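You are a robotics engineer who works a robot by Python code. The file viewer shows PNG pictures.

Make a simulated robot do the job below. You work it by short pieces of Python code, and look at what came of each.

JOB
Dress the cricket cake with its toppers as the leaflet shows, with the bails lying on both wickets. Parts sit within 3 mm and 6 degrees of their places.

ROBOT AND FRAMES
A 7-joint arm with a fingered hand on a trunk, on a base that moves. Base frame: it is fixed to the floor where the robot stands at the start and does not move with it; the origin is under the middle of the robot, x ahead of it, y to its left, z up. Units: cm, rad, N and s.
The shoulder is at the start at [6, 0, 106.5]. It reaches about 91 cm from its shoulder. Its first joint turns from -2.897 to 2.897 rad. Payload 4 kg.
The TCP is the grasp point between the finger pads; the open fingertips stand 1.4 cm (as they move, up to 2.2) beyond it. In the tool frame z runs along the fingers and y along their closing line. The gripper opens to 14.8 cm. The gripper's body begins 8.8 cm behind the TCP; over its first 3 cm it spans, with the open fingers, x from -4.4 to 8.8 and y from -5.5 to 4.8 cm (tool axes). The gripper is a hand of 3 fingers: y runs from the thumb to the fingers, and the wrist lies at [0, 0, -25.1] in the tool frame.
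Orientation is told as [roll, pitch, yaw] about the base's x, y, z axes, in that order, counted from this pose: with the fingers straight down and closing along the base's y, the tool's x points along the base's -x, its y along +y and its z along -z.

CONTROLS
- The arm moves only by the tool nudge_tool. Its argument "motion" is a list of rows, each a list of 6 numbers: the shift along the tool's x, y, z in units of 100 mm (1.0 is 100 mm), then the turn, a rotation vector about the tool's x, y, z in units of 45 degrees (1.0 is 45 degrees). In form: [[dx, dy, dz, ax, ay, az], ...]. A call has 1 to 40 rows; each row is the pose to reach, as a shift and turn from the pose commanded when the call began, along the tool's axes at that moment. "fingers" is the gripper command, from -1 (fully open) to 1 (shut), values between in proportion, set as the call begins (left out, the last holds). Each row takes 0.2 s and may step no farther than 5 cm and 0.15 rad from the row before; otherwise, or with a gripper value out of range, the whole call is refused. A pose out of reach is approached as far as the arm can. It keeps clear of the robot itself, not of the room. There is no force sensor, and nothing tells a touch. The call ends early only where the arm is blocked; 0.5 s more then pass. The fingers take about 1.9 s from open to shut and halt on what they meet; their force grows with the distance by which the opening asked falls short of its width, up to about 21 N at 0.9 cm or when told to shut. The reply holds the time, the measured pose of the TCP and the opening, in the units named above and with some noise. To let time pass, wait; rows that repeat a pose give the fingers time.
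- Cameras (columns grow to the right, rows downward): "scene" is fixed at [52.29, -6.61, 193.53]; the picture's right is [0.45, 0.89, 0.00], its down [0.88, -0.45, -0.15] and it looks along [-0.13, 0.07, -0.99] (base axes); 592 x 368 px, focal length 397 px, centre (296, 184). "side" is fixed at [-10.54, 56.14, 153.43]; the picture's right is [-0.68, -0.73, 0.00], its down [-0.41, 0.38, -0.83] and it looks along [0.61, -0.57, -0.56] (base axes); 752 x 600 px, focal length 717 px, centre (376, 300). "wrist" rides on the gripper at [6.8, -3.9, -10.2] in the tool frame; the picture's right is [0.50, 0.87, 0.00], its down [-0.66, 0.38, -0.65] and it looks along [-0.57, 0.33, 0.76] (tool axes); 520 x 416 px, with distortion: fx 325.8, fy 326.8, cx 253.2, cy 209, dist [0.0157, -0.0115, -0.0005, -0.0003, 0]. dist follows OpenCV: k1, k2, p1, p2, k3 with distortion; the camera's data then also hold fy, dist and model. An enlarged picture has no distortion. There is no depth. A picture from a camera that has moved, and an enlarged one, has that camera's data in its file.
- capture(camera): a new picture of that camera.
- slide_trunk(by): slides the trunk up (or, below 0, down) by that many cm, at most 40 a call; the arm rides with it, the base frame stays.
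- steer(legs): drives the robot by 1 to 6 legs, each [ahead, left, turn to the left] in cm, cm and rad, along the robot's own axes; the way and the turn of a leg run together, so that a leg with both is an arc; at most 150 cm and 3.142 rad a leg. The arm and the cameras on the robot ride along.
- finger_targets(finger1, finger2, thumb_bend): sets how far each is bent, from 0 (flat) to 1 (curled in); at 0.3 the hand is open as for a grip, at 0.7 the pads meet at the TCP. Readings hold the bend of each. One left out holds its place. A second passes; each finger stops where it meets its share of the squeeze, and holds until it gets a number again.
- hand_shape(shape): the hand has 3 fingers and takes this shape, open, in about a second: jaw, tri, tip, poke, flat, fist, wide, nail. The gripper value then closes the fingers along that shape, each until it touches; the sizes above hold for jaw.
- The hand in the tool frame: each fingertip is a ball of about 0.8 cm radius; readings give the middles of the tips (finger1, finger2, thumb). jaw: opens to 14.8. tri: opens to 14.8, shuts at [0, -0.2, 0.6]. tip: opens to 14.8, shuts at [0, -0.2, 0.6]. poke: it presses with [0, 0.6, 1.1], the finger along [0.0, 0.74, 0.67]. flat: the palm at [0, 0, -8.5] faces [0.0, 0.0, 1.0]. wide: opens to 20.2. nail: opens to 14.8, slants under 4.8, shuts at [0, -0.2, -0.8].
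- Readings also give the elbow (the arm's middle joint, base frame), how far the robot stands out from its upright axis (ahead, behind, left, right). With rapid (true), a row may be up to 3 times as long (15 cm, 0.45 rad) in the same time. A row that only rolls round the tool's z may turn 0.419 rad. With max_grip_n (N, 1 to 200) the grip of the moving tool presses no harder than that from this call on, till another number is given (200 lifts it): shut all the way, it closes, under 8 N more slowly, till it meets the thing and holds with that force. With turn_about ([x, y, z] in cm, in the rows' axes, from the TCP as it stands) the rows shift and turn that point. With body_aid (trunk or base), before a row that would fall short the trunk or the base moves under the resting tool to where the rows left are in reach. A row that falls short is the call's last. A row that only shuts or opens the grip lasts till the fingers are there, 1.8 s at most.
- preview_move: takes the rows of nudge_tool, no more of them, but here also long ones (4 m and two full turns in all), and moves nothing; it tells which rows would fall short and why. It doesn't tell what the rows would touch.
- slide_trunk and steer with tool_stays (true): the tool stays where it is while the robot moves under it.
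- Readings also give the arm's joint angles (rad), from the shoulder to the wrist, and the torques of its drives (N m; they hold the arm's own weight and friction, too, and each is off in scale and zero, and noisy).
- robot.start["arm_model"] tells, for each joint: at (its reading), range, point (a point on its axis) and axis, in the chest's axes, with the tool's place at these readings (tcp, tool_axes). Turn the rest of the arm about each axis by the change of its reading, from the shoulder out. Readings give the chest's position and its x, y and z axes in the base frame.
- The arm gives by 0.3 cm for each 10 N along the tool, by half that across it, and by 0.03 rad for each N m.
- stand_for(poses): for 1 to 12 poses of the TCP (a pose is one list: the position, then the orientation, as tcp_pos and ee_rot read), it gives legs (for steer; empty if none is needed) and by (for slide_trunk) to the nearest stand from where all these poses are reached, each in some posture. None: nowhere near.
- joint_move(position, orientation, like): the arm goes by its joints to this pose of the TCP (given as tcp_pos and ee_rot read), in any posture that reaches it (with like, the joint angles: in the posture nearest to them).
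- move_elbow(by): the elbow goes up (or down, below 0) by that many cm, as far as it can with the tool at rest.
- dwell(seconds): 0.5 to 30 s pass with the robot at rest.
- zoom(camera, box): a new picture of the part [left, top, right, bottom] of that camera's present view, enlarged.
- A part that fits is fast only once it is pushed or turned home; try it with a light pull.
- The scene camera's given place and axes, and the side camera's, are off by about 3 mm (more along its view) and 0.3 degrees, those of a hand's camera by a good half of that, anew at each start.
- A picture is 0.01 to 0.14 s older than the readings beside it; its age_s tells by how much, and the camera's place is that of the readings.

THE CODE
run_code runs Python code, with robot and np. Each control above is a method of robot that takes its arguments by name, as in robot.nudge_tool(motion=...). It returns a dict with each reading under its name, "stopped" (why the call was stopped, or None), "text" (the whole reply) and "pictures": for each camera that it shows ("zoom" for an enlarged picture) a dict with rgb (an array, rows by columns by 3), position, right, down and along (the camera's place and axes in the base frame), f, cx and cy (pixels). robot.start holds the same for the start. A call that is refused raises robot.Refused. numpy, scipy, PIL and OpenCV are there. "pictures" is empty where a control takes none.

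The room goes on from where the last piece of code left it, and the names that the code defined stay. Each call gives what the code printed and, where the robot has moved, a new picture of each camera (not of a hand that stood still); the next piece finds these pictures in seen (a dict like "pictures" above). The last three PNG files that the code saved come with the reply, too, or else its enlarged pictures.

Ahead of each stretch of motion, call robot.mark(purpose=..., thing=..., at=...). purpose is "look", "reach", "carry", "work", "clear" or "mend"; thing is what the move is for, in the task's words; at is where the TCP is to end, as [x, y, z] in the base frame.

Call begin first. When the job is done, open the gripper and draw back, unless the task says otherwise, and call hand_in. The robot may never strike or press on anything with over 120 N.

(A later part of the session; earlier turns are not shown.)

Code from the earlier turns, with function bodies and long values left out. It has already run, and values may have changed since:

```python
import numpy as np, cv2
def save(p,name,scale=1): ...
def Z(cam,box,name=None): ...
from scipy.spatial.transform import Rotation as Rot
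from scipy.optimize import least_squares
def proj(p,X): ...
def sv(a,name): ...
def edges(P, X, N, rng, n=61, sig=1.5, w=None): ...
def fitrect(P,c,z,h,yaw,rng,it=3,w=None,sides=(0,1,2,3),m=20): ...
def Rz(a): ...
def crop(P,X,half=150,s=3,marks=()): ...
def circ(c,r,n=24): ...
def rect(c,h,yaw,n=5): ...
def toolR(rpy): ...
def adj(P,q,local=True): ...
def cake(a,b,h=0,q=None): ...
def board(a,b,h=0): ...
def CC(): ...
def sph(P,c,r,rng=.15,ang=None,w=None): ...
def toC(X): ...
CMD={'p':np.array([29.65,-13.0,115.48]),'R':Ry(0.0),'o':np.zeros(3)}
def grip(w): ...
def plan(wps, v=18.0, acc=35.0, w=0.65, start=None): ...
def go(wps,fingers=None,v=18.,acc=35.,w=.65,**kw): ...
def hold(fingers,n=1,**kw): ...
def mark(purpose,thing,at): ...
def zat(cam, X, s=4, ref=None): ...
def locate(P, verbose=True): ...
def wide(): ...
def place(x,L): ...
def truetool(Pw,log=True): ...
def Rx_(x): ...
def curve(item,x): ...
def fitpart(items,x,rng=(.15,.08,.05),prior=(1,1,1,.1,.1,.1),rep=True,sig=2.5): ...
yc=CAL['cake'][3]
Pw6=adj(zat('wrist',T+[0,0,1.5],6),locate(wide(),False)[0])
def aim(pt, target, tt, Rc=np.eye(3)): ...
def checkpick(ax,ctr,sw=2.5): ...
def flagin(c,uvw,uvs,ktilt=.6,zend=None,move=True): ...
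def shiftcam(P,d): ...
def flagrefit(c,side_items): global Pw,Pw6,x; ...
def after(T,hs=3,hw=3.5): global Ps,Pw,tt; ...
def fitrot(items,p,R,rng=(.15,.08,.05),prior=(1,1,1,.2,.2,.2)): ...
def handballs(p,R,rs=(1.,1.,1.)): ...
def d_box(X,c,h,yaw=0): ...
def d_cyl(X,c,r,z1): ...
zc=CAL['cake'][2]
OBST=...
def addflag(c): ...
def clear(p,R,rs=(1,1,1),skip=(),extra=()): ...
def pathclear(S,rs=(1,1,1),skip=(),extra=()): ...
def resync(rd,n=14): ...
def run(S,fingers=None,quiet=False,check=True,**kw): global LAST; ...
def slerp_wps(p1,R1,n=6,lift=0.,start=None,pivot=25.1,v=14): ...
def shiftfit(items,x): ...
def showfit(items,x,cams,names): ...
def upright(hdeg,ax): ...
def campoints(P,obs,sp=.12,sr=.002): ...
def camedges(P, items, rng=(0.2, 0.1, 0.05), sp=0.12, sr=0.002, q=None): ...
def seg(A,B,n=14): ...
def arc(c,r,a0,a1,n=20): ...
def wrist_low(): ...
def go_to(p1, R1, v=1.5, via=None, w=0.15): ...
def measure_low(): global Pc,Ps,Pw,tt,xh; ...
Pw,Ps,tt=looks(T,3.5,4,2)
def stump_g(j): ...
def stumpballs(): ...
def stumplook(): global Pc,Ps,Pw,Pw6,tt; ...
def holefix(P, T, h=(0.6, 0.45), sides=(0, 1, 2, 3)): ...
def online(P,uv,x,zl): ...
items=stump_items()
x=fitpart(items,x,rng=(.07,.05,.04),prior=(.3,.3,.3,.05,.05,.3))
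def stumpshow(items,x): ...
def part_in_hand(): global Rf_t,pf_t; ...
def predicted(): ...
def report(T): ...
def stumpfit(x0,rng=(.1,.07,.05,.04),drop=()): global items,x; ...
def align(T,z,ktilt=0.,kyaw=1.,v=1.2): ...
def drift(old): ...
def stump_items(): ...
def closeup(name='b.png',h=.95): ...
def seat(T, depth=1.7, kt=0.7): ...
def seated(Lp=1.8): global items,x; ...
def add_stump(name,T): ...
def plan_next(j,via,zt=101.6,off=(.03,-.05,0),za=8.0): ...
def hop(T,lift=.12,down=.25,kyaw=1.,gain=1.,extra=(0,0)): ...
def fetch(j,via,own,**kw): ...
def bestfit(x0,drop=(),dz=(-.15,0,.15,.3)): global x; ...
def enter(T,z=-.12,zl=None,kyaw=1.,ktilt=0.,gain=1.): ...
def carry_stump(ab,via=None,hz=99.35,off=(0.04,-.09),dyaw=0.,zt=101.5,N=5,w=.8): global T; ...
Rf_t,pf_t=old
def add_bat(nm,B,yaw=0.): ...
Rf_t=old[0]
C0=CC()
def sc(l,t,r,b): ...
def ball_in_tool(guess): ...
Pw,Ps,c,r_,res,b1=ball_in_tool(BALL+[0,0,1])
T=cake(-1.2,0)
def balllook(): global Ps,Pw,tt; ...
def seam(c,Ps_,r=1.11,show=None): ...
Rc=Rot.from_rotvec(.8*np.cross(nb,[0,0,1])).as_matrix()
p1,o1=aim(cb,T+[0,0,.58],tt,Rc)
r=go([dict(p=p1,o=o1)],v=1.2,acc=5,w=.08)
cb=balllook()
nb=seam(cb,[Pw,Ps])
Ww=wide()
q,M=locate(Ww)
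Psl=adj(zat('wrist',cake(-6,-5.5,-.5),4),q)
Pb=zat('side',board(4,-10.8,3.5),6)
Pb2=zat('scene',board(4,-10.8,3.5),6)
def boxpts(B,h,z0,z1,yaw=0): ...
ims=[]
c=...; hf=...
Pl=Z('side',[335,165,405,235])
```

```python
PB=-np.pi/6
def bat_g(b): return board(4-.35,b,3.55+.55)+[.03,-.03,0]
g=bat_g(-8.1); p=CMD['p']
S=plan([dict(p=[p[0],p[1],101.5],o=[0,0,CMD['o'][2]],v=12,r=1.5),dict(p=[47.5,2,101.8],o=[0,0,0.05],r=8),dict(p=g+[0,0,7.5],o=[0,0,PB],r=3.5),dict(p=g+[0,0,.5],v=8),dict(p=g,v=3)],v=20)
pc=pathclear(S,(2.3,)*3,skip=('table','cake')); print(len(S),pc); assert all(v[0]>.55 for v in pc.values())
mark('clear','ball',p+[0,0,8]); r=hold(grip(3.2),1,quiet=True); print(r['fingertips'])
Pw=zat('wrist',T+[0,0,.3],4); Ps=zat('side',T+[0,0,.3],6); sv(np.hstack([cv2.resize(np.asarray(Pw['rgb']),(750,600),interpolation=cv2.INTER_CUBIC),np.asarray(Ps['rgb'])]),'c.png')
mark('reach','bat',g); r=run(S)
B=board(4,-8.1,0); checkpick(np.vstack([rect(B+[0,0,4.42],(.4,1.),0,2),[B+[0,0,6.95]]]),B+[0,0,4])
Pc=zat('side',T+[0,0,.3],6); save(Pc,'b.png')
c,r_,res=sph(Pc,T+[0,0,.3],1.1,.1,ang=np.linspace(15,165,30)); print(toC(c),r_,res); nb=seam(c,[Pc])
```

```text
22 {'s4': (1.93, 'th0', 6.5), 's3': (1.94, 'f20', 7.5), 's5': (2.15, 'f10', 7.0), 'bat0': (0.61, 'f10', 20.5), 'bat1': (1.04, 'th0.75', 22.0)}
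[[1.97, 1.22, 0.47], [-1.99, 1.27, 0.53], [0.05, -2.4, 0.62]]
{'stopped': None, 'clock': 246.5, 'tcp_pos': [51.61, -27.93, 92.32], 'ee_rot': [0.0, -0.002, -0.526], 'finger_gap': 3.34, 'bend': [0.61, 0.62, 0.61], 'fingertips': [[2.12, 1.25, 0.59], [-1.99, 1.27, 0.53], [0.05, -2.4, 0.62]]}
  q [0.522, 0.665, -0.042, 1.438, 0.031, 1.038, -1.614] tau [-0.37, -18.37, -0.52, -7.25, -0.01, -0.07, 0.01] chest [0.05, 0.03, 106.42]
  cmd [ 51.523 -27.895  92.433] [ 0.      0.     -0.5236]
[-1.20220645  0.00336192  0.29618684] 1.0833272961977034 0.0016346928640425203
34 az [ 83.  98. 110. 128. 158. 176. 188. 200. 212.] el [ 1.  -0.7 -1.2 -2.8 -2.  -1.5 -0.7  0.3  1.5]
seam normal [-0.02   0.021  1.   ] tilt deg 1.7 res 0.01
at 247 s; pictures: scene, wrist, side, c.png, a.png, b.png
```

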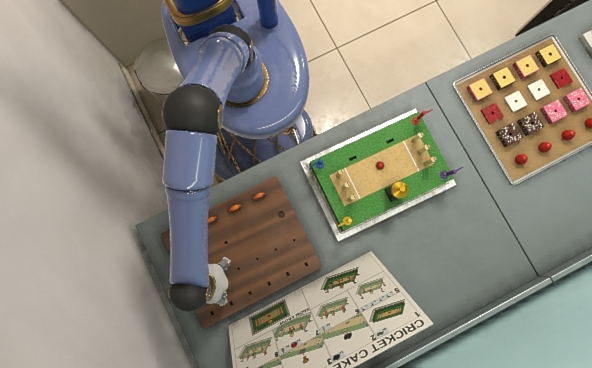

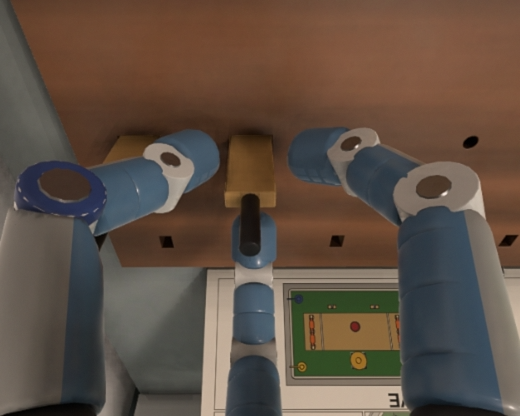

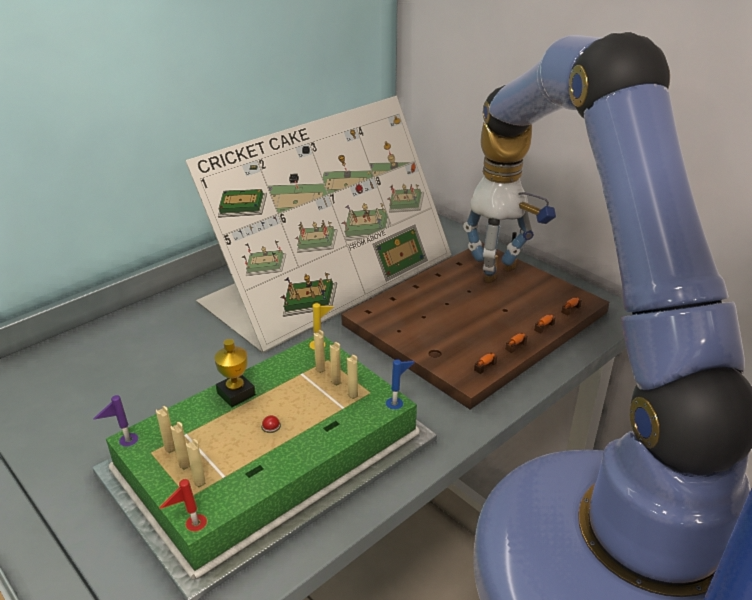

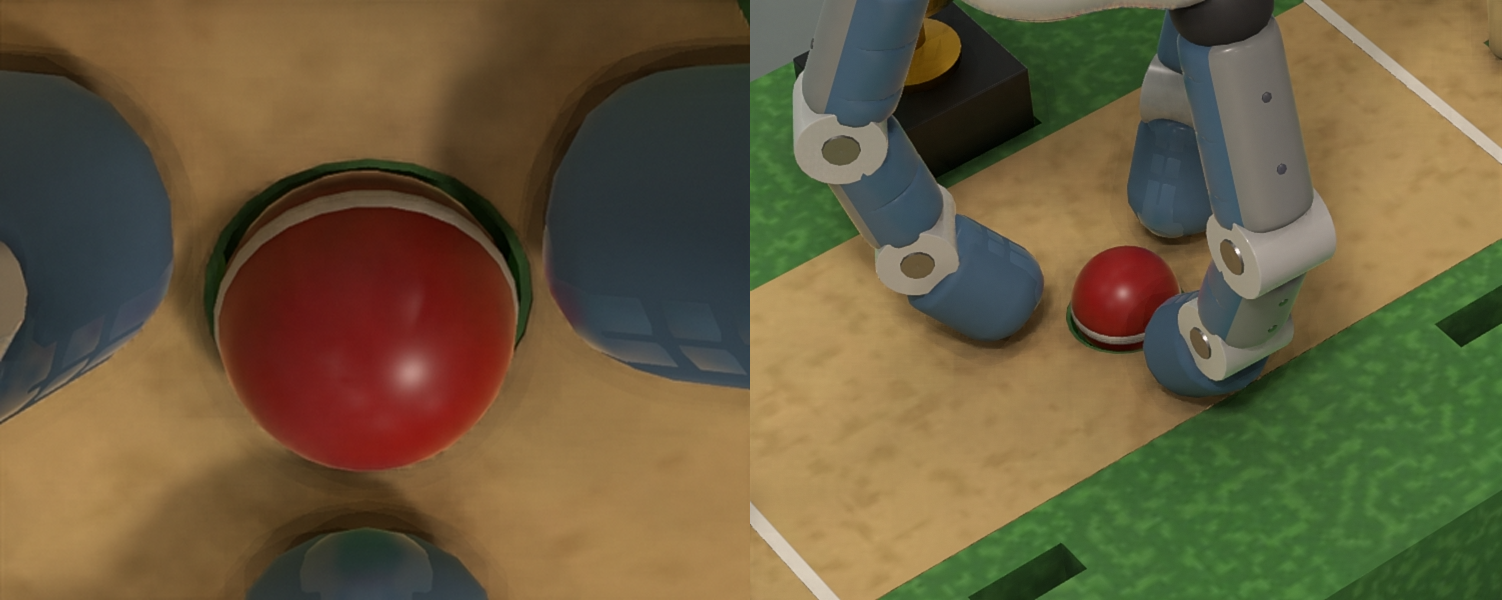

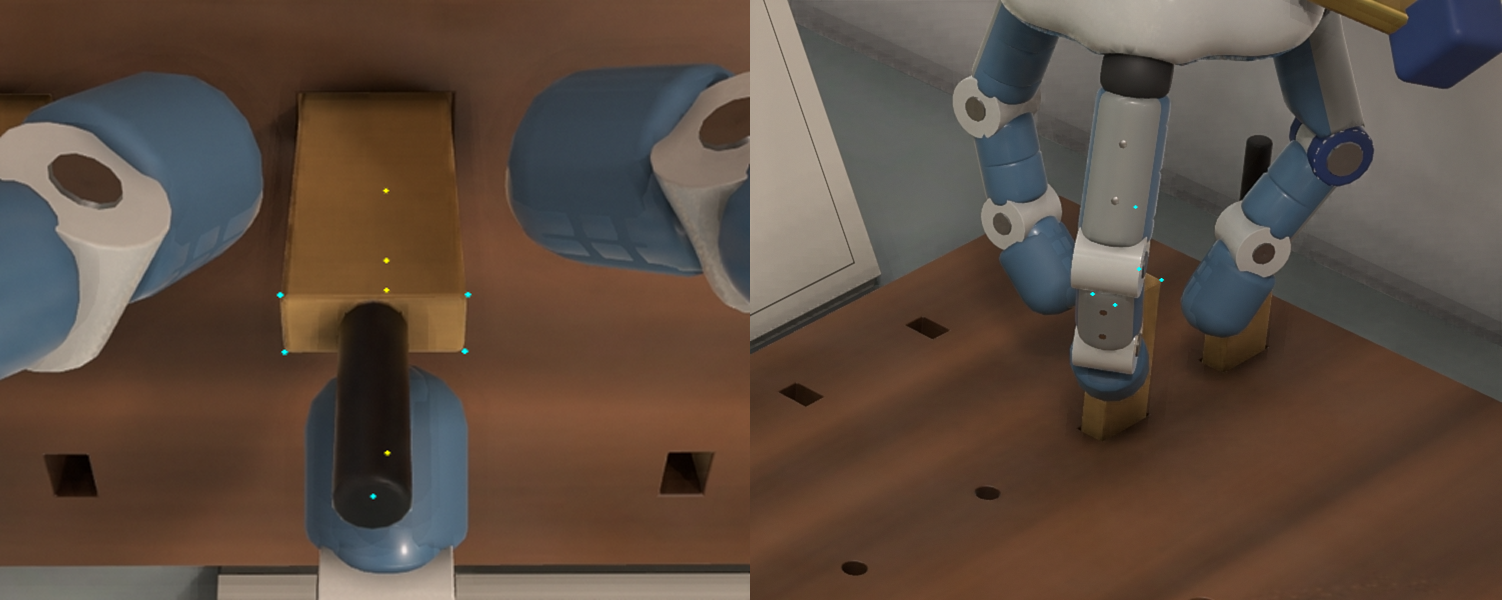

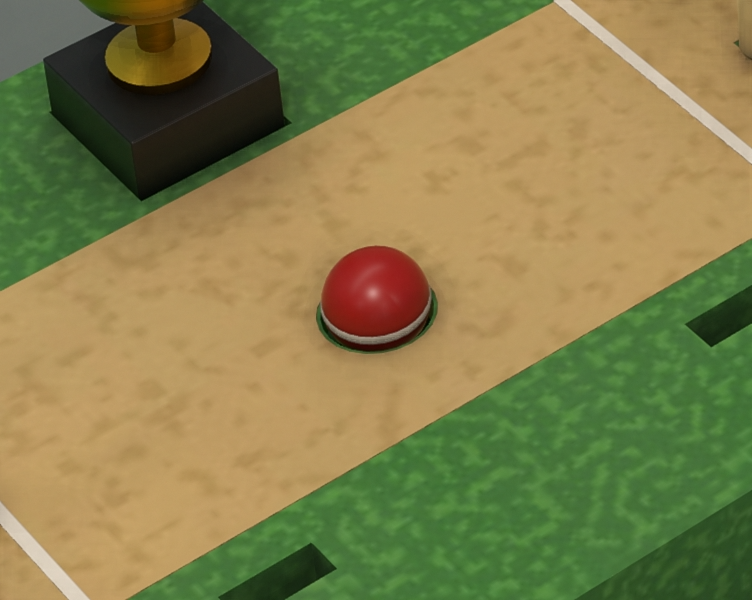

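```python
p=CMD['p']+[0,-.11,0]; o=CMD['o']
mark('reach','bat',p); r=run(np.array([np.r_[p,o],np.r_[p,o]]),grip(1.0),max_grip_n=6)
checkpick(np.vstack([rect(B+[0,0,4.42],(.4,1.),0,2),[B+[0,0,6.95]]]),B+[0,0,4]); print(r['text'][:300])
```

```text
{'stopped': None, 'clock': 247.4, 'tcp_pos': [51.49, -28.06, 92.46], 'ee_rot': [0.0, -0.004, -0.526], 'finger_gap': 1.56, 'bend': [0.66, 0.66, 0.66], 'fingertips': [[1.36, 0.83, 0.48], [-1.27, 0.66, 0.63], [-0.02, -1.5, 0.6]]}
  q [0.525, 0.665, -0.042, 1.436, 0.031, 1.038, -1.618] tau [-0.18, -17.64, -0.67, -7.66, 0.02, 0.03, 0.0] chest [0.04, 0.04, 106.42]
  cmd [ 51.523 -28.005  92.433] [ 0.      0.     -0.5236]
clock: 247.4
tcp_pos: [51.49, -28.06, 92.46]
ee_rot: [0.0, -0.004, -0.526]
finger_gap: 1.56
shape: jaw
bend: [0.66, 0.66, 0.66]
fingertips: [[1.36, 0.83, 0.48], [-1.27, 0.66, 0.63], [-0.02, -1.5, 0.6]]
joint angles: [0.525, 0.665, -0.042, 1.436, 0.031, 1.038, -1.618]
joint torques: [-0.18, -17.64, -
at 247 s; pictures: scene, wrist, side, a.png
```

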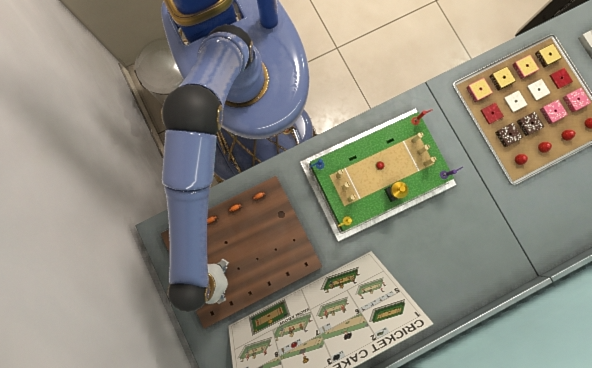

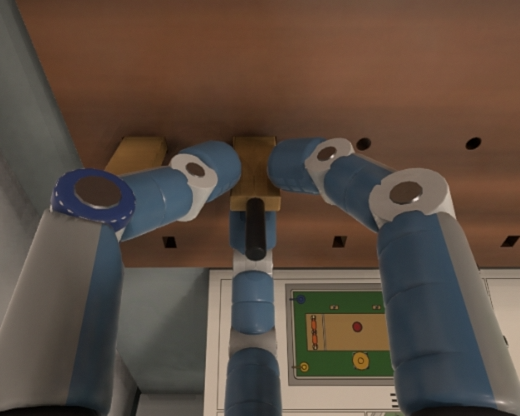

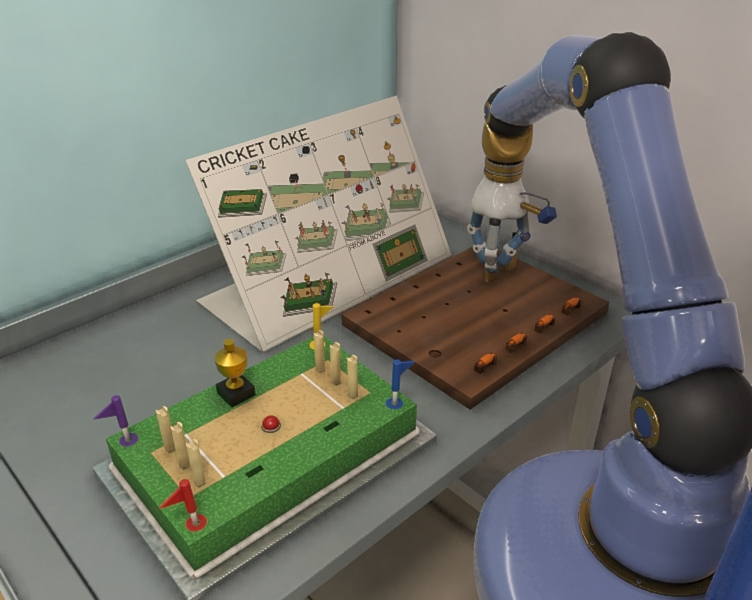

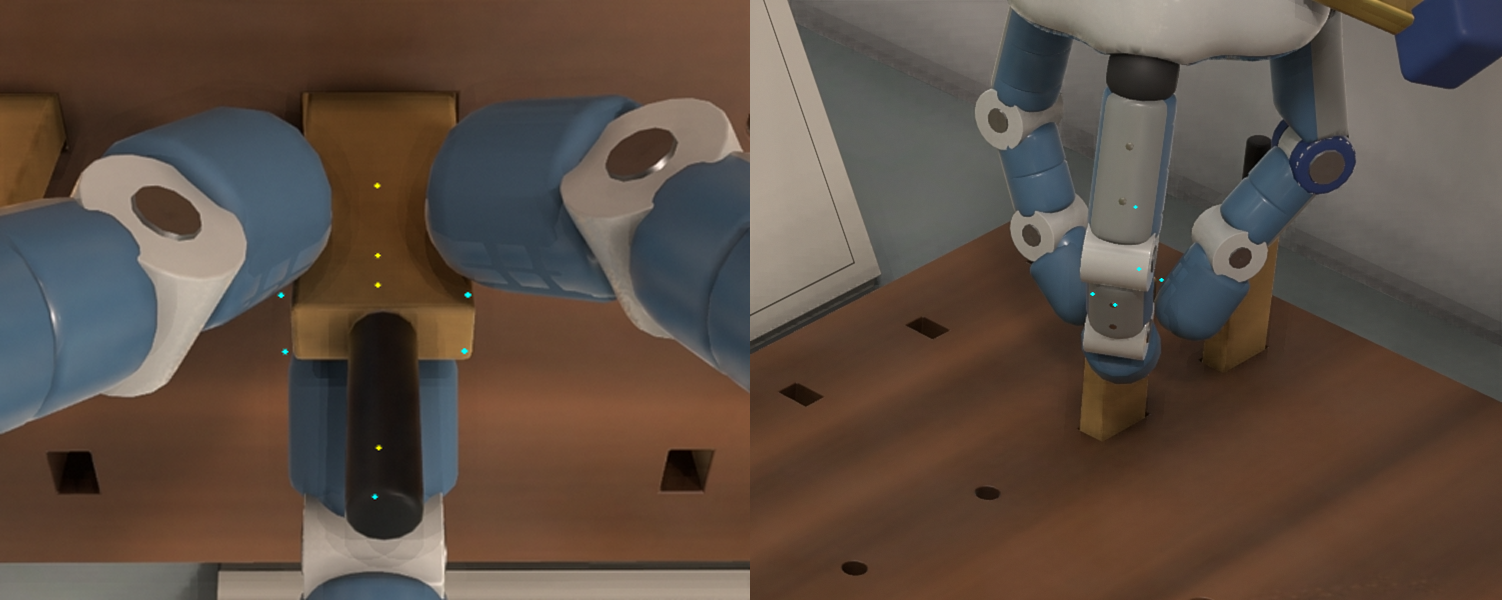

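```python
OBST.pop('bat0')
OBST['ball']=lambda c: float(np.linalg.norm(c-cake(-1.2,0,.3))-1.1)
def batballs(): 
    R=toolR(np.array([0,0,PB])); return [('bat',tuple(R.T@np.array([.4,y,z])),.55) for y in(-.6,.6) for z in(-1,-2.5,-4,-5)]
def carry_bat(b,hz=5.85,off=(.05,-.11),zt=105.2):
    global T
    T=cake(-6,b); p=CMD['p']; e=np.r_[T[:2]+[-.4,0]+off,zc+hz]
    wps=[dict(p=p+[0,0,2.0],v=4,r=.3),dict(p=[p[0]-.5,p[1]+1.5,zt-3],r=4,v=14),dict(p=[42,2,zt],r=10),dict(p=[e[0],e[1],zt],yaw=PB+yc,r=3),dict(p=e+[0,0,.3],v=7),dict(p=e,v=1.2)]
    S=plan(wps,v=20); pc=pathclear(S,(1.5,)*3,extra=batballs(),skip=('table','cake')); print(len(S),pc); assert all(v[0]>.7 for v in pc.values())
    mark('carry','bat',e-[0,0,1.7]); return run(S)
r=carry_bat(5.5)
def batlook():
    global Pw,Ps,Pw6,tt
    Ps=zat('side',T+[0,0,3.8],6); Ww=wide(); q,M=locate(Ww); tt=truetool(adj(Ww,q)); Pw=adj(zat('wrist',tt[0]+[.4,0,.7],3.5),q); Pw6=adj(zat('wrist',T+[0,0,.9],5.5),q)
batlook()
sv(np.hstack([cv2.resize(np.asarray(P['rgb']),(625,500),interpolation=cv2.INTER_CUBIC) for P in(Pw6,Ps,Pw)]),'a.png')
```

```text
26 {'bat1': (1.02, 'th1', 0.0), 's5': (1.26, 'bat', 15.5)}
{'stopped': None, 'clock': 252.9, 'tcp_pos': [39.87, 27.85, 98.0], 'ee_rot': [0.0, 0.002, -0.552], 'finger_gap': 1.26, 'bend': [0.69, 0.67, 0.67], 'fingertips': [[1.0, 0.63, 0.42], [-1.19, 0.71, 0.47], [-0.03, -1.08, 0.51]]}
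  q [-0.351, 0.356, 0.414, 1.792, -0.164, 1.026, -0.192] tau [-0.19, -12.44, 1.01, -7.25, 0.02, -0.11, 0.03] chest [0.05, 0.06, 106.42]
  cmd [39.818 27.825 98.036] [ 0.      0.     -0.5528]
locate n 213 med err 0.0025 q [-0.0478 -0.0831 -0.1037 -0.0005 -0.001   0.0013]
true-cmd [-0.045  0.182  0.051] [-0.0003  0.0022  0.0016]
at 253 s; pictures: scene, wrist, side, a.png
```

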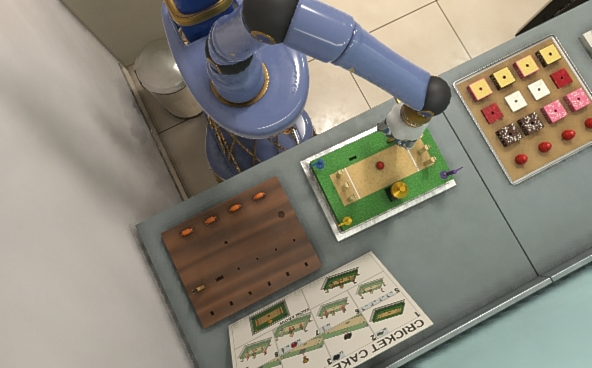

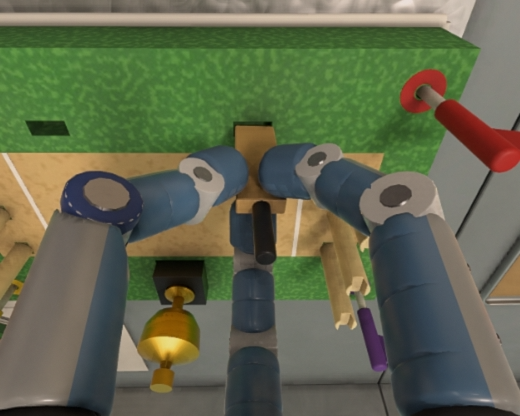

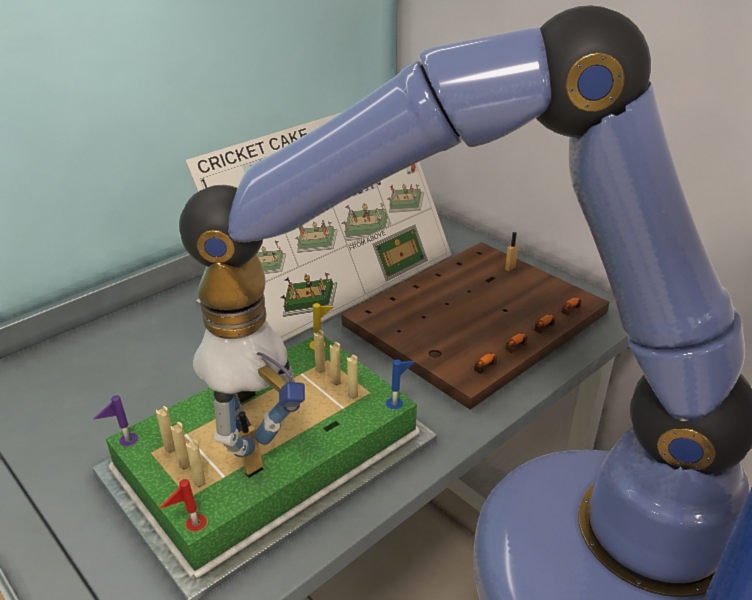

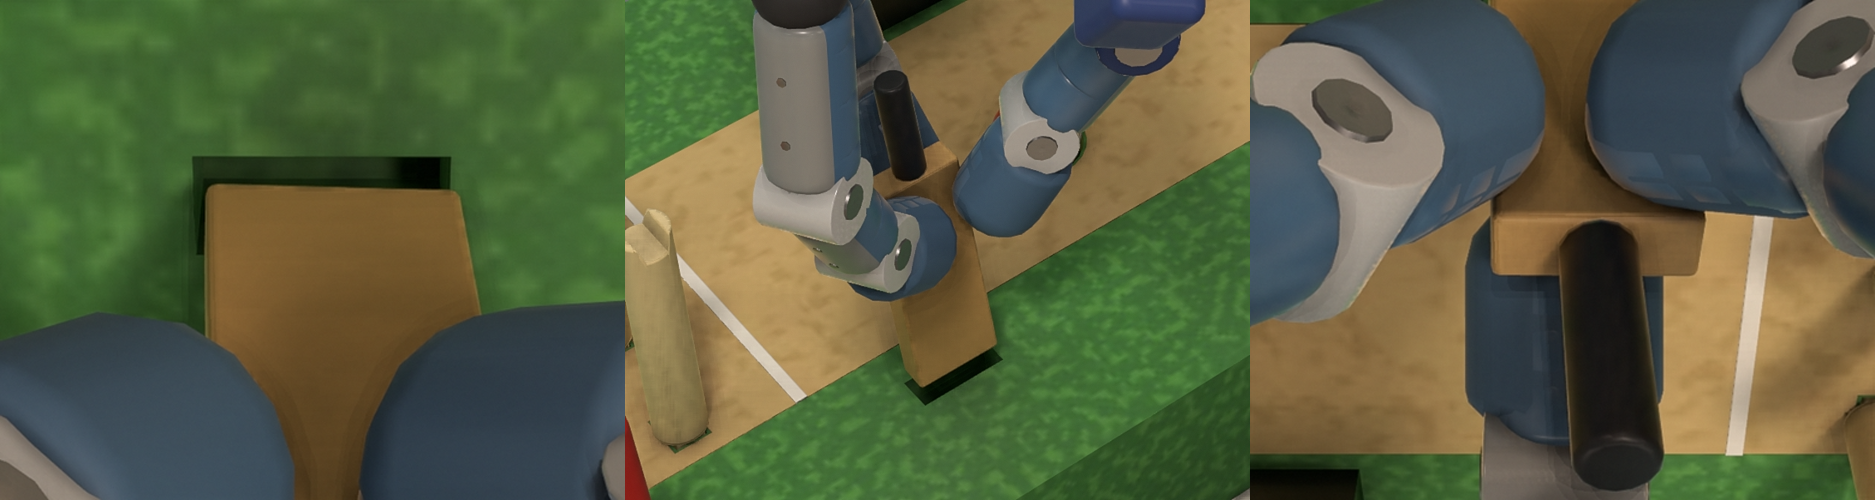

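```python
LB=5.6
def bat_items(zin=0.):
    hx,hy,c=.4,1.,.015
    I=[(Pw6,'seg',(-hx+c,-.8,c/2),(-hx+c,.8,c/2)),(Ps,'seg',(-hx+c,-.8,c),(-hx+c,.8,c)),(Ps,'seg',(-.28,hy-c,c),(.28,hy-c,c))] if zin==0 else []
    return I+[(Pw6,'seg',(-hx+.05,-hy+.002,.15+zin),(-hx+.05,-hy+.002,1.7+zin*.4)),(Pw6,'seg',(-hx+.05,hy-.002,.15+zin),(-hx+.05,hy-.002,1.7+zin*.4)),
        (Ps,'seg',(-hx+c,-hy+c,.15+zin),(-hx+c,-hy+c,3.0)),(Ps,'seg',(hx-c,hy-c,.15+zin),(hx-c,hy-c,1.6+zin*.3)),(Ps,'cyl',LB+.4,LB+2.2,.375),
        (Pw,'cyl',LB+1.2,LB+2.3,.375),(Pw,'seg',(hx-c,-.9,LB-c),(hx-c,-.5,LB-c)),(Pw,'seg',(hx-c,.55,LB-c),(hx-c,.9,LB-c)),(Pw,'seg',(-.28,-hy+.002,LB-.05),(.28,-hy+.002,LB-.05)),(Pw,'seg',(-.28,hy-.002,LB-.05),(.28,hy-.002,LB-.05))]
def batshow(items,x):
    ims=[]
    for P,c,h in[(Pw6,place(x,(0,0,.6)),1.6),(Ps,place(x,(0,0,3.8)),3.8),(Pw,place(x,(0,0,6.6)),1.6)]:
        hf=h*P['f']/np.linalg.norm(c-P['position']); ims.append(cv2.resize(crop(P,c,hf,300/hf,[curve(it,x)[2] for it in items if it[0] is P]+[rect(T,(.435,1.035),yc,3)]),(600,600)))
    sv(np.hstack(ims)*1.2,'a.png')
def batfit(x0,rng=(.1,.07,.05,.04),zin=0.):
    global x,items
    items=bat_items(zin); x=fitpart(items,x0,rng=rng,prior=(.2,.2,.2,.05,.05,.3)); batshow(items,x); part_in_hand(); return report(T)
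e=batfit(np.r_[T+[0,.08,.45],-.04,0,yc],rng=(.25,.2,.15,.1,.07,.05,.04))
```

```text
res [0.002, 0.029, 0.027, 0.011, 0.014, 0.016, 0.007, 0.013, 0.004, 0.001, 0.003, 0.005, 0.007]
tip error [-0.168  0.088  0.7  ] tilt [0.0565 0.0433] yaw -0.0493
at 253 s; pictures: a.png
```

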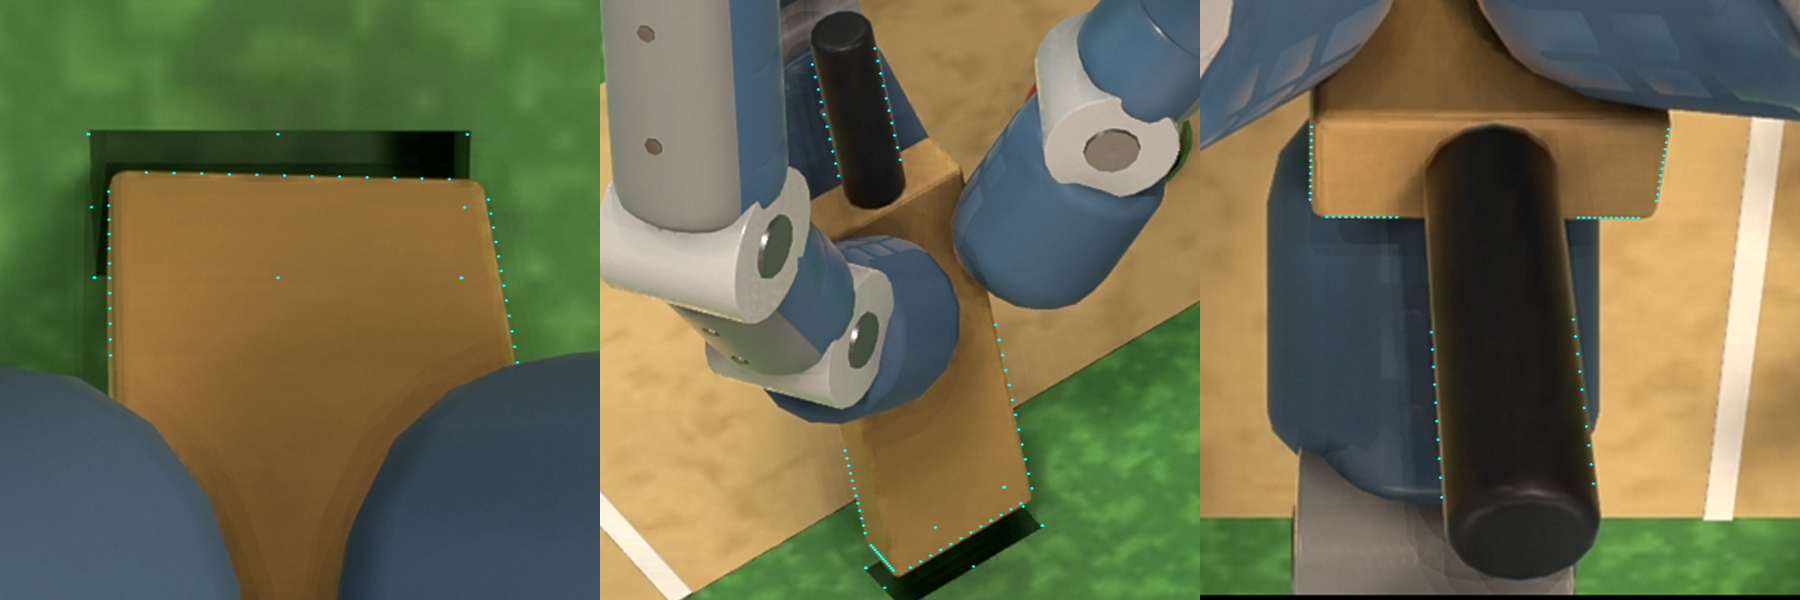

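```python
def rodpts(P,A,B,rho,out,x,m=12):
    # silhouette of a rounded edge or rod (part frame), on the side of 'out'
    R=Rx_(x); L=np.array(A,float)+(np.array(B,float)-A)*np.linspace(0,1,m)[:,None]; X=x[:3]+L@R.T; t=R@(np.array(B,float)-A); t/=np.linalg.norm(t)
    v=X-P['position']; vp=v-np.outer(v@t,t); d=np.linalg.norm(vp,axis=1,keepdims=True); vp/=d; n=np.cross(t,vp); o=R@np.array(out,float) if not np.isscalar(out) else None
    n*=(np.sign(n@o)[:,None] if o is not None else out); s=rho/d; N=n*np.sqrt(1-s*s)-vp*s
    return X+rho*N,N
def fitrods(model,x,d,dprior,rng,xprior=(.3,.3,.3,.05,.05,.3),rep=True,w=None):
    z0=np.r_[x,d]; z=z0.copy(); pr=np.r_[xprior,dprior]
    for g in rng:
        D=[]
        for it in model(z[6:]):
            X,N=rodpts(*it[:5],z[:6]); off,st=edges(it[0],X,N,g,sig=2.5*.08/max(g,.08)+.5,w=it[5] if len(it)>5 else None); D.append((N,(X*N).sum(1)+off))
        def f(z): return np.r_[np.concatenate([(rodpts(*it[:5],z[:6])[0]*N).sum(1)-t for it,(N,t) in zip(model(z[6:]),D)])/.01,(z-z0)/pr]
        s=least_squares(f,z,loss='cauchy',f_scale=max(1,g/.05),x_scale=np.r_[[.1]*3,[.02]*3,[.05]*len(d)]); z=s.x
    if rep: print('res',np.round(np.median(s.fun[:-len(z)].reshape(-1,12),axis=1)*.01,3).tolist())
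    return z[:6],z[6:]
BZ=0.
def batmodel(d):
    hx,hy,L,rho,rh=d; a,b=hx-rho,hy-rho; zin=BZ
    I=[(Pw6,(-a,-.8,rho),(-a,.8,rho),rho,(-1,0,-1)),(Ps,(-a,-.8,rho),(-a,.8,rho),rho,(-1,0,-1)),(Ps,(-.25,b,rho),(.25,b,rho),rho,(0,1,-1))] if zin==0 else []
    return I+[(Pw6,(-a,-b,.2+zin),(-a,-b,1.7+zin*.4),rho,(0,-1,0)),(Pw6,(-a,b,.2+zin),(-a,b,1.7+zin*.4),rho,(0,1,0)),
        (Ps,(-a,-b,.2+zin),(-a,-b,3.0),rho,(-1,-1,0)),(Ps,(a,b,.2+zin),(a,b,1.6+zin*.3),rho,(1,1,0)),(Ps,(0,0,L+.4),(0,0,L+2.2),rh,1),(Ps,(0,0,L+.4),(0,0,L+2.2),rh,-1),
        (Ps,(a,-.85,L-rho),(a,-.5,L-rho),rho,(1,0,1)),(Ps,(-.25,-b,L-rho),(.25,-b,L-rho),rho,(0,-1,1)),
        (Pw,(0,0,L+1.2),(0,0,L+2.3),rh,1),(Pw,(0,0,L+1.2),(0,0,L+2.3),rh,-1),(Pw,(a,-.85,L-rho),(a,-.5,L-rho),rho,(1,0,1)),(Pw,(a,.55,L-rho),(a,.85,L-rho),rho,(1,0,1)),
        (Pw,(-.25,-b,L-rho),(.25,-b,L-rho),rho,(0,-1,0)),(Pw,(-.25,b,L-rho),(.25,b,L-rho),rho,(0,1,0))]
def batshow2(x,d):
    ims=[]
    for P,c,h in[(Pw6,place(x,(0,0,.6)),1.6),(Ps,place(x,(0,0,3.8)),3.8),(Pw,place(x,(0,0,6.6)),1.6)]:
        hf=h*P['f']/np.linalg.norm(c-P['position']); ims.append(cv2.resize(crop(P,c,hf,300/hf,[rodpts(*it[:5],x)[0] for it in batmodel(d) if it[0] is P]+[rect(T,(.435,1.035),yc,3)]),(600,600)))
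    sv(np.hstack(ims)*1.2,'a.png')
x,DB=fitrods(batmodel,x,np.array([.4,1.,5.6,.06,.375]),[.02,.02,.3,.03,.02],(.1,.08,.06,.05,.04)); print(DB.round(3)); batshow2(x,DB); part_in_hand(); e=report(T); print(pf_t)
for P in (Pw6,Ps):
    c,h,yw,res=fitrect(P,T,zc,(.435,1.035),yc,.06,sides=(1,) if P is Pw6 else (1,2)); print(toC(c).round(3),h.round(3),round(yw-yc,4),res)
```

```text
res [0.002, -0.002, 0.002, -0.003, -0.002, 0.001, -0.0, 0.001, 0.007, -0.014, -0.003, -0.01, -0.002, 0.004, 0.001, 0.0, 0.001]
[0.396 1.003 5.778 0.094 0.373]
tip error [-0.131  0.078  0.574] tilt [0.0453 0.0444] yaw -0.0481
[-0.23049047  0.15561742  5.32600846]
[-6.766 -4.289  0.   ] [-0.295  1.035] 0.0024 0.002469573075010161
[-671.695 -524.499    0.   ] [-664.997  531.332] 0.0111 0.011383905178365395
at 253 s; pictures: a.png
```

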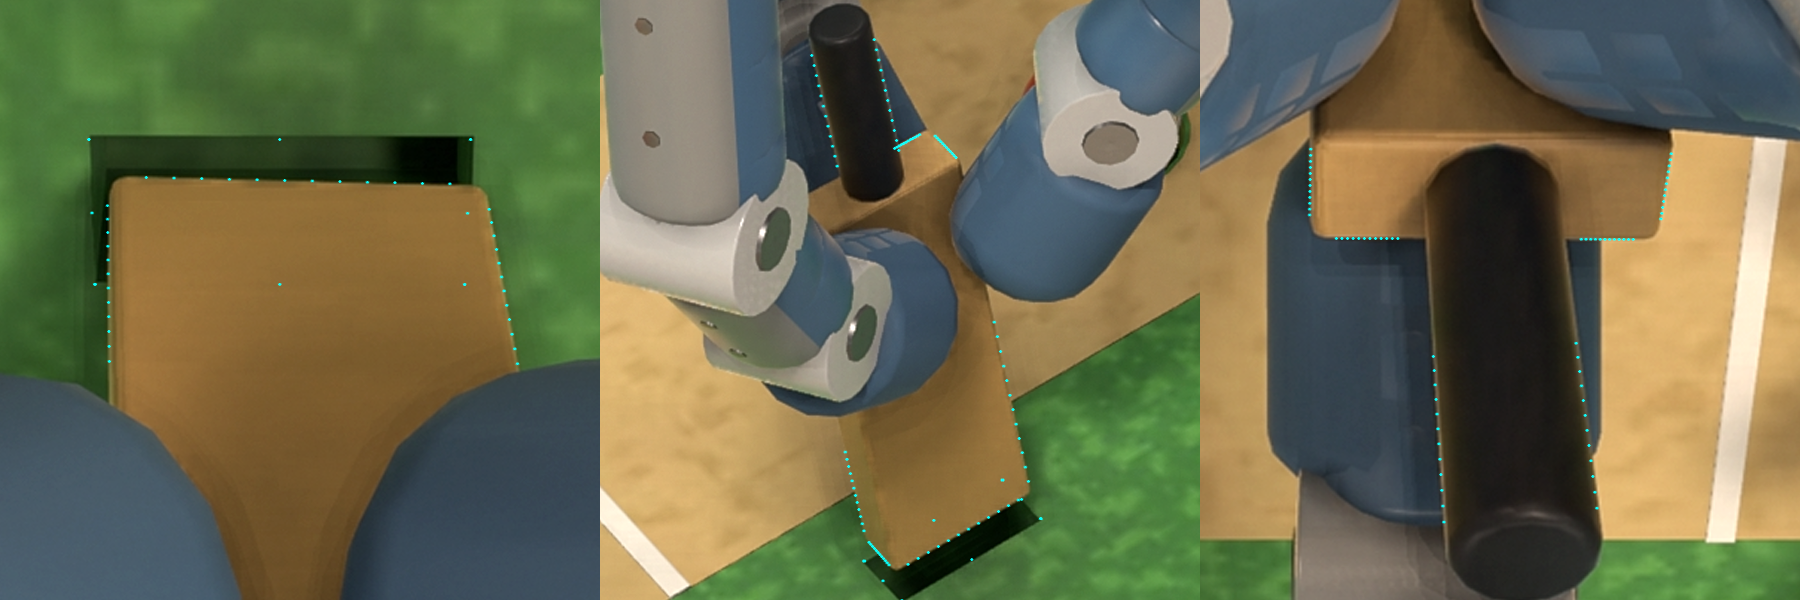

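```python
def batfit2(x0,rng=(.1,.07,.05,.04),zin=0.):
    global x,BZ
    BZ=zin; x,d=fitrods(batmodel,x0,DB,[.001,.001,.05,.001,.001],rng,xprior=(.1,.1,.1,.02,.02,.1)); batshow2(x,d); part_in_hand(); print('L',d[2].round(3)); return report(T)
def batclose(name='b.png',h=1.4):
    ims=[]
    for P in (Pw6,Ps):
        c=T+[0,0,.1]; hf=h*P['f']/np.linalg.norm(c-P['position']); ims.append(cv2.resize(crop(P,c,hf,350/hf,[]),(700,700)))
    sv(np.hstack(ims)*1.6,name)
old=(Rf_t.copy(),pf_t.copy())
u=Rx_(x)[:,2]; Rc=Rz(yc-x[5])@Rot.from_rotvec(.8*np.cross(u,[0,0,1])).as_matrix(); p1,o1=aim(x[:3],T+[0,0,.17],tt,Rc); p=CMD['p']; o=CMD['o']
S=np.array([np.r_[p+(p1-p)*[a,a,b],o+(o1-o)*a] for a,b in((.3,.1),(.7,.3),(1,.55),(1,.85),(1,1))]); r=run(S,quiet=True)
batlook(); e=batfit2(predicted()); drift(old); batclose()
```

```text
locate n 203 med err 0.0026 q [ 0.0114 -0.0404 -0.1472 -0.0008  0.0017 -0.0017]
true-cmd [-0.125  0.231  0.077] [-0.0018  0.0057  0.0004]
res [-0.004, 0.002, 0.001, -0.009, -0.001, 0.001, -0.004, 0.002, -0.003, -0.005, 0.028, 0.0, -0.0, 0.003, -0.0, -0.003, -0.001]
L 5.782
tip error [-0.06   0.042  0.167] tilt [0.0086 0.012 ] yaw -0.0034
in-hand drift: tip [-0.034  0.02   0.028] rot [-0.0006 -0.0039  0.003 ] axis [-0.01   0.06  -0.998] gap 1.26 [[1.0, 0.63, 0.42], [-1.19, 0.71, 0.47], [-0.03, -1.08, 0.51]] 253.9
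at 254 s; pictures: scene, wrist, side, a.png, b.png
```

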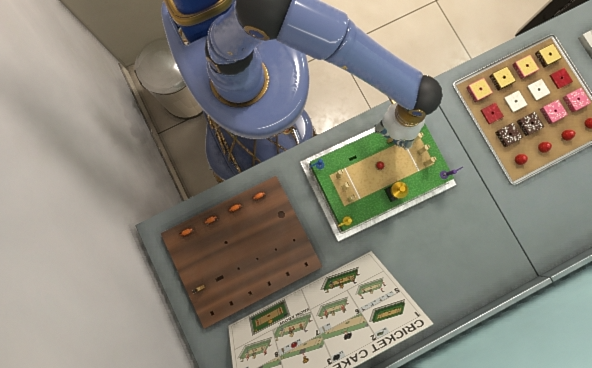

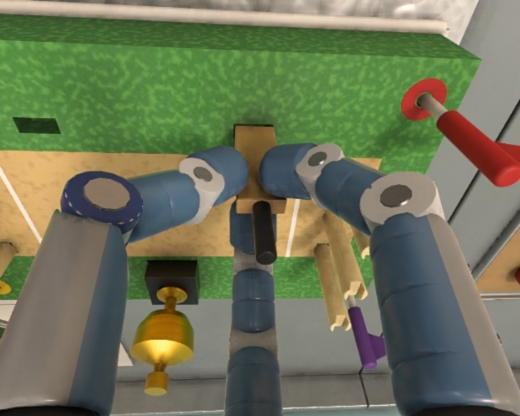

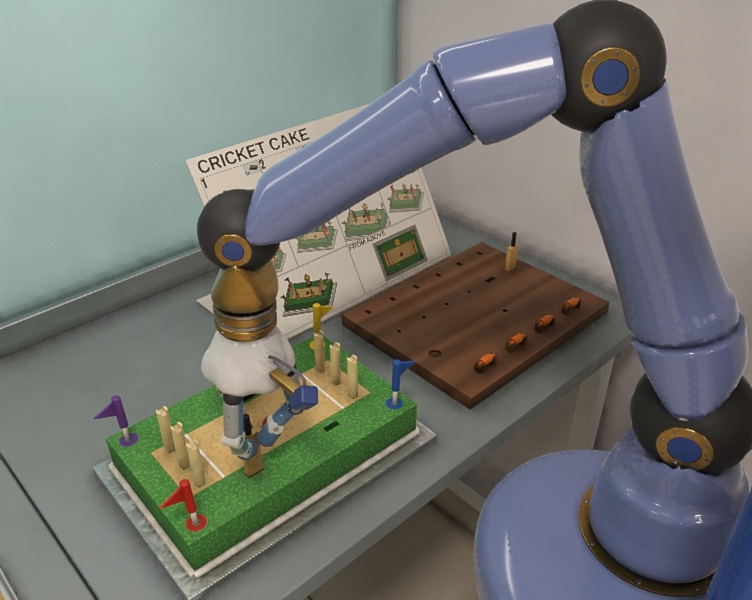

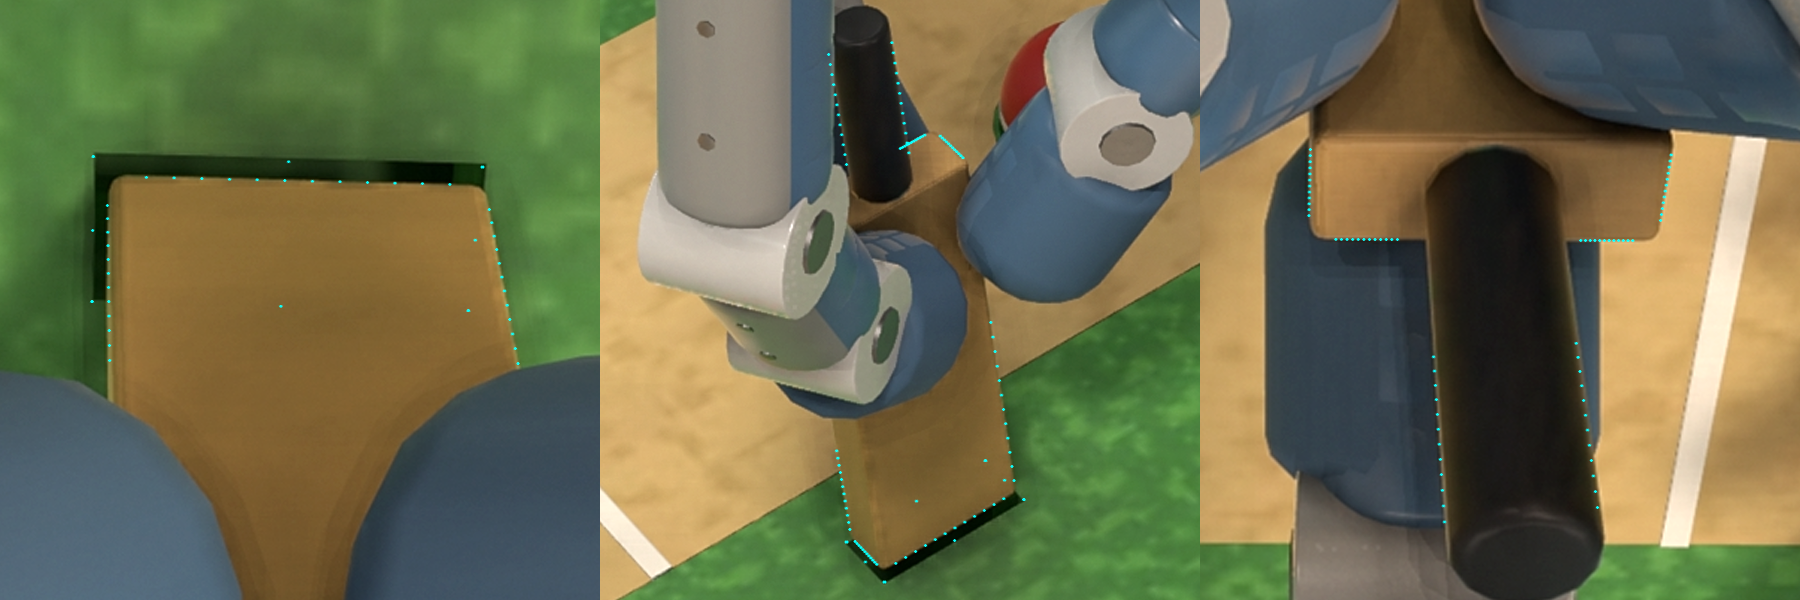

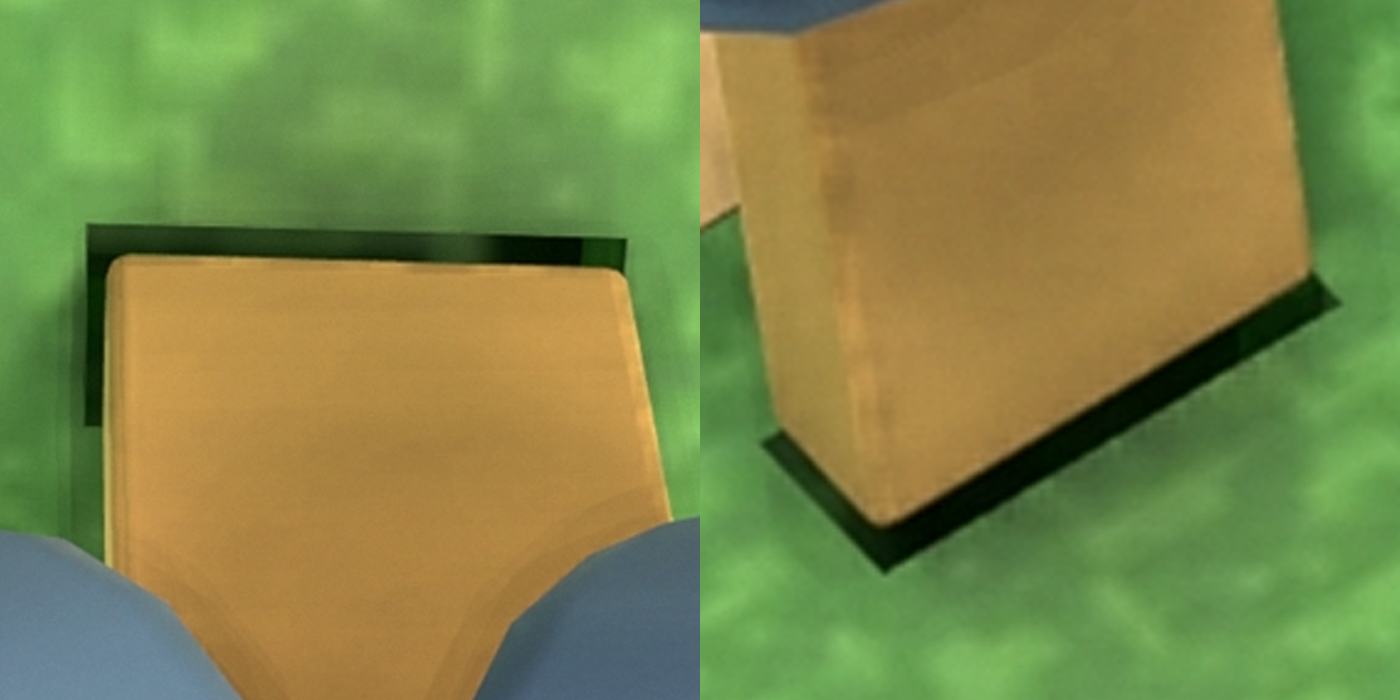

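```python
old=(Rf_t.copy(),pf_t.copy())
r=enter(T,-.15,kyaw=0,gain=.5)
batlook(); e=batfit2(predicted(),zin=.4); drift(old); batclose()
```

```text
locate n 204 med err 0.0028 q [ 0.1204 -0.1255 -0.0356  0.0012 -0.0004  0.0008]
true-cmd [-0.086  0.16  -0.024] [-0.002   0.006  -0.0002]
res [-0.005, -0.002, 0.001, 0.001, 0.006, 0.005, -0.02, 0.024, -0.001, -0.003, 0.003, -0.002, -0.001, -0.001]
L 5.773
tip error [ 0.036 -0.039 -0.274] tilt [0.0103 0.011 ] yaw -0.0042
in-hand drift: tip [-0.017  0.021  0.024] rot [-0.0003  0.0018  0.0002] axis [-0.012  0.059 -0.998] gap 1.26 [[1.0, 0.63, 0.42], [-1.19, 0.71, 0.47], [-0.03, -1.08, 0.51]] 255.2
at 255 s; pictures: scene, wrist, side, a.png, b.png
```

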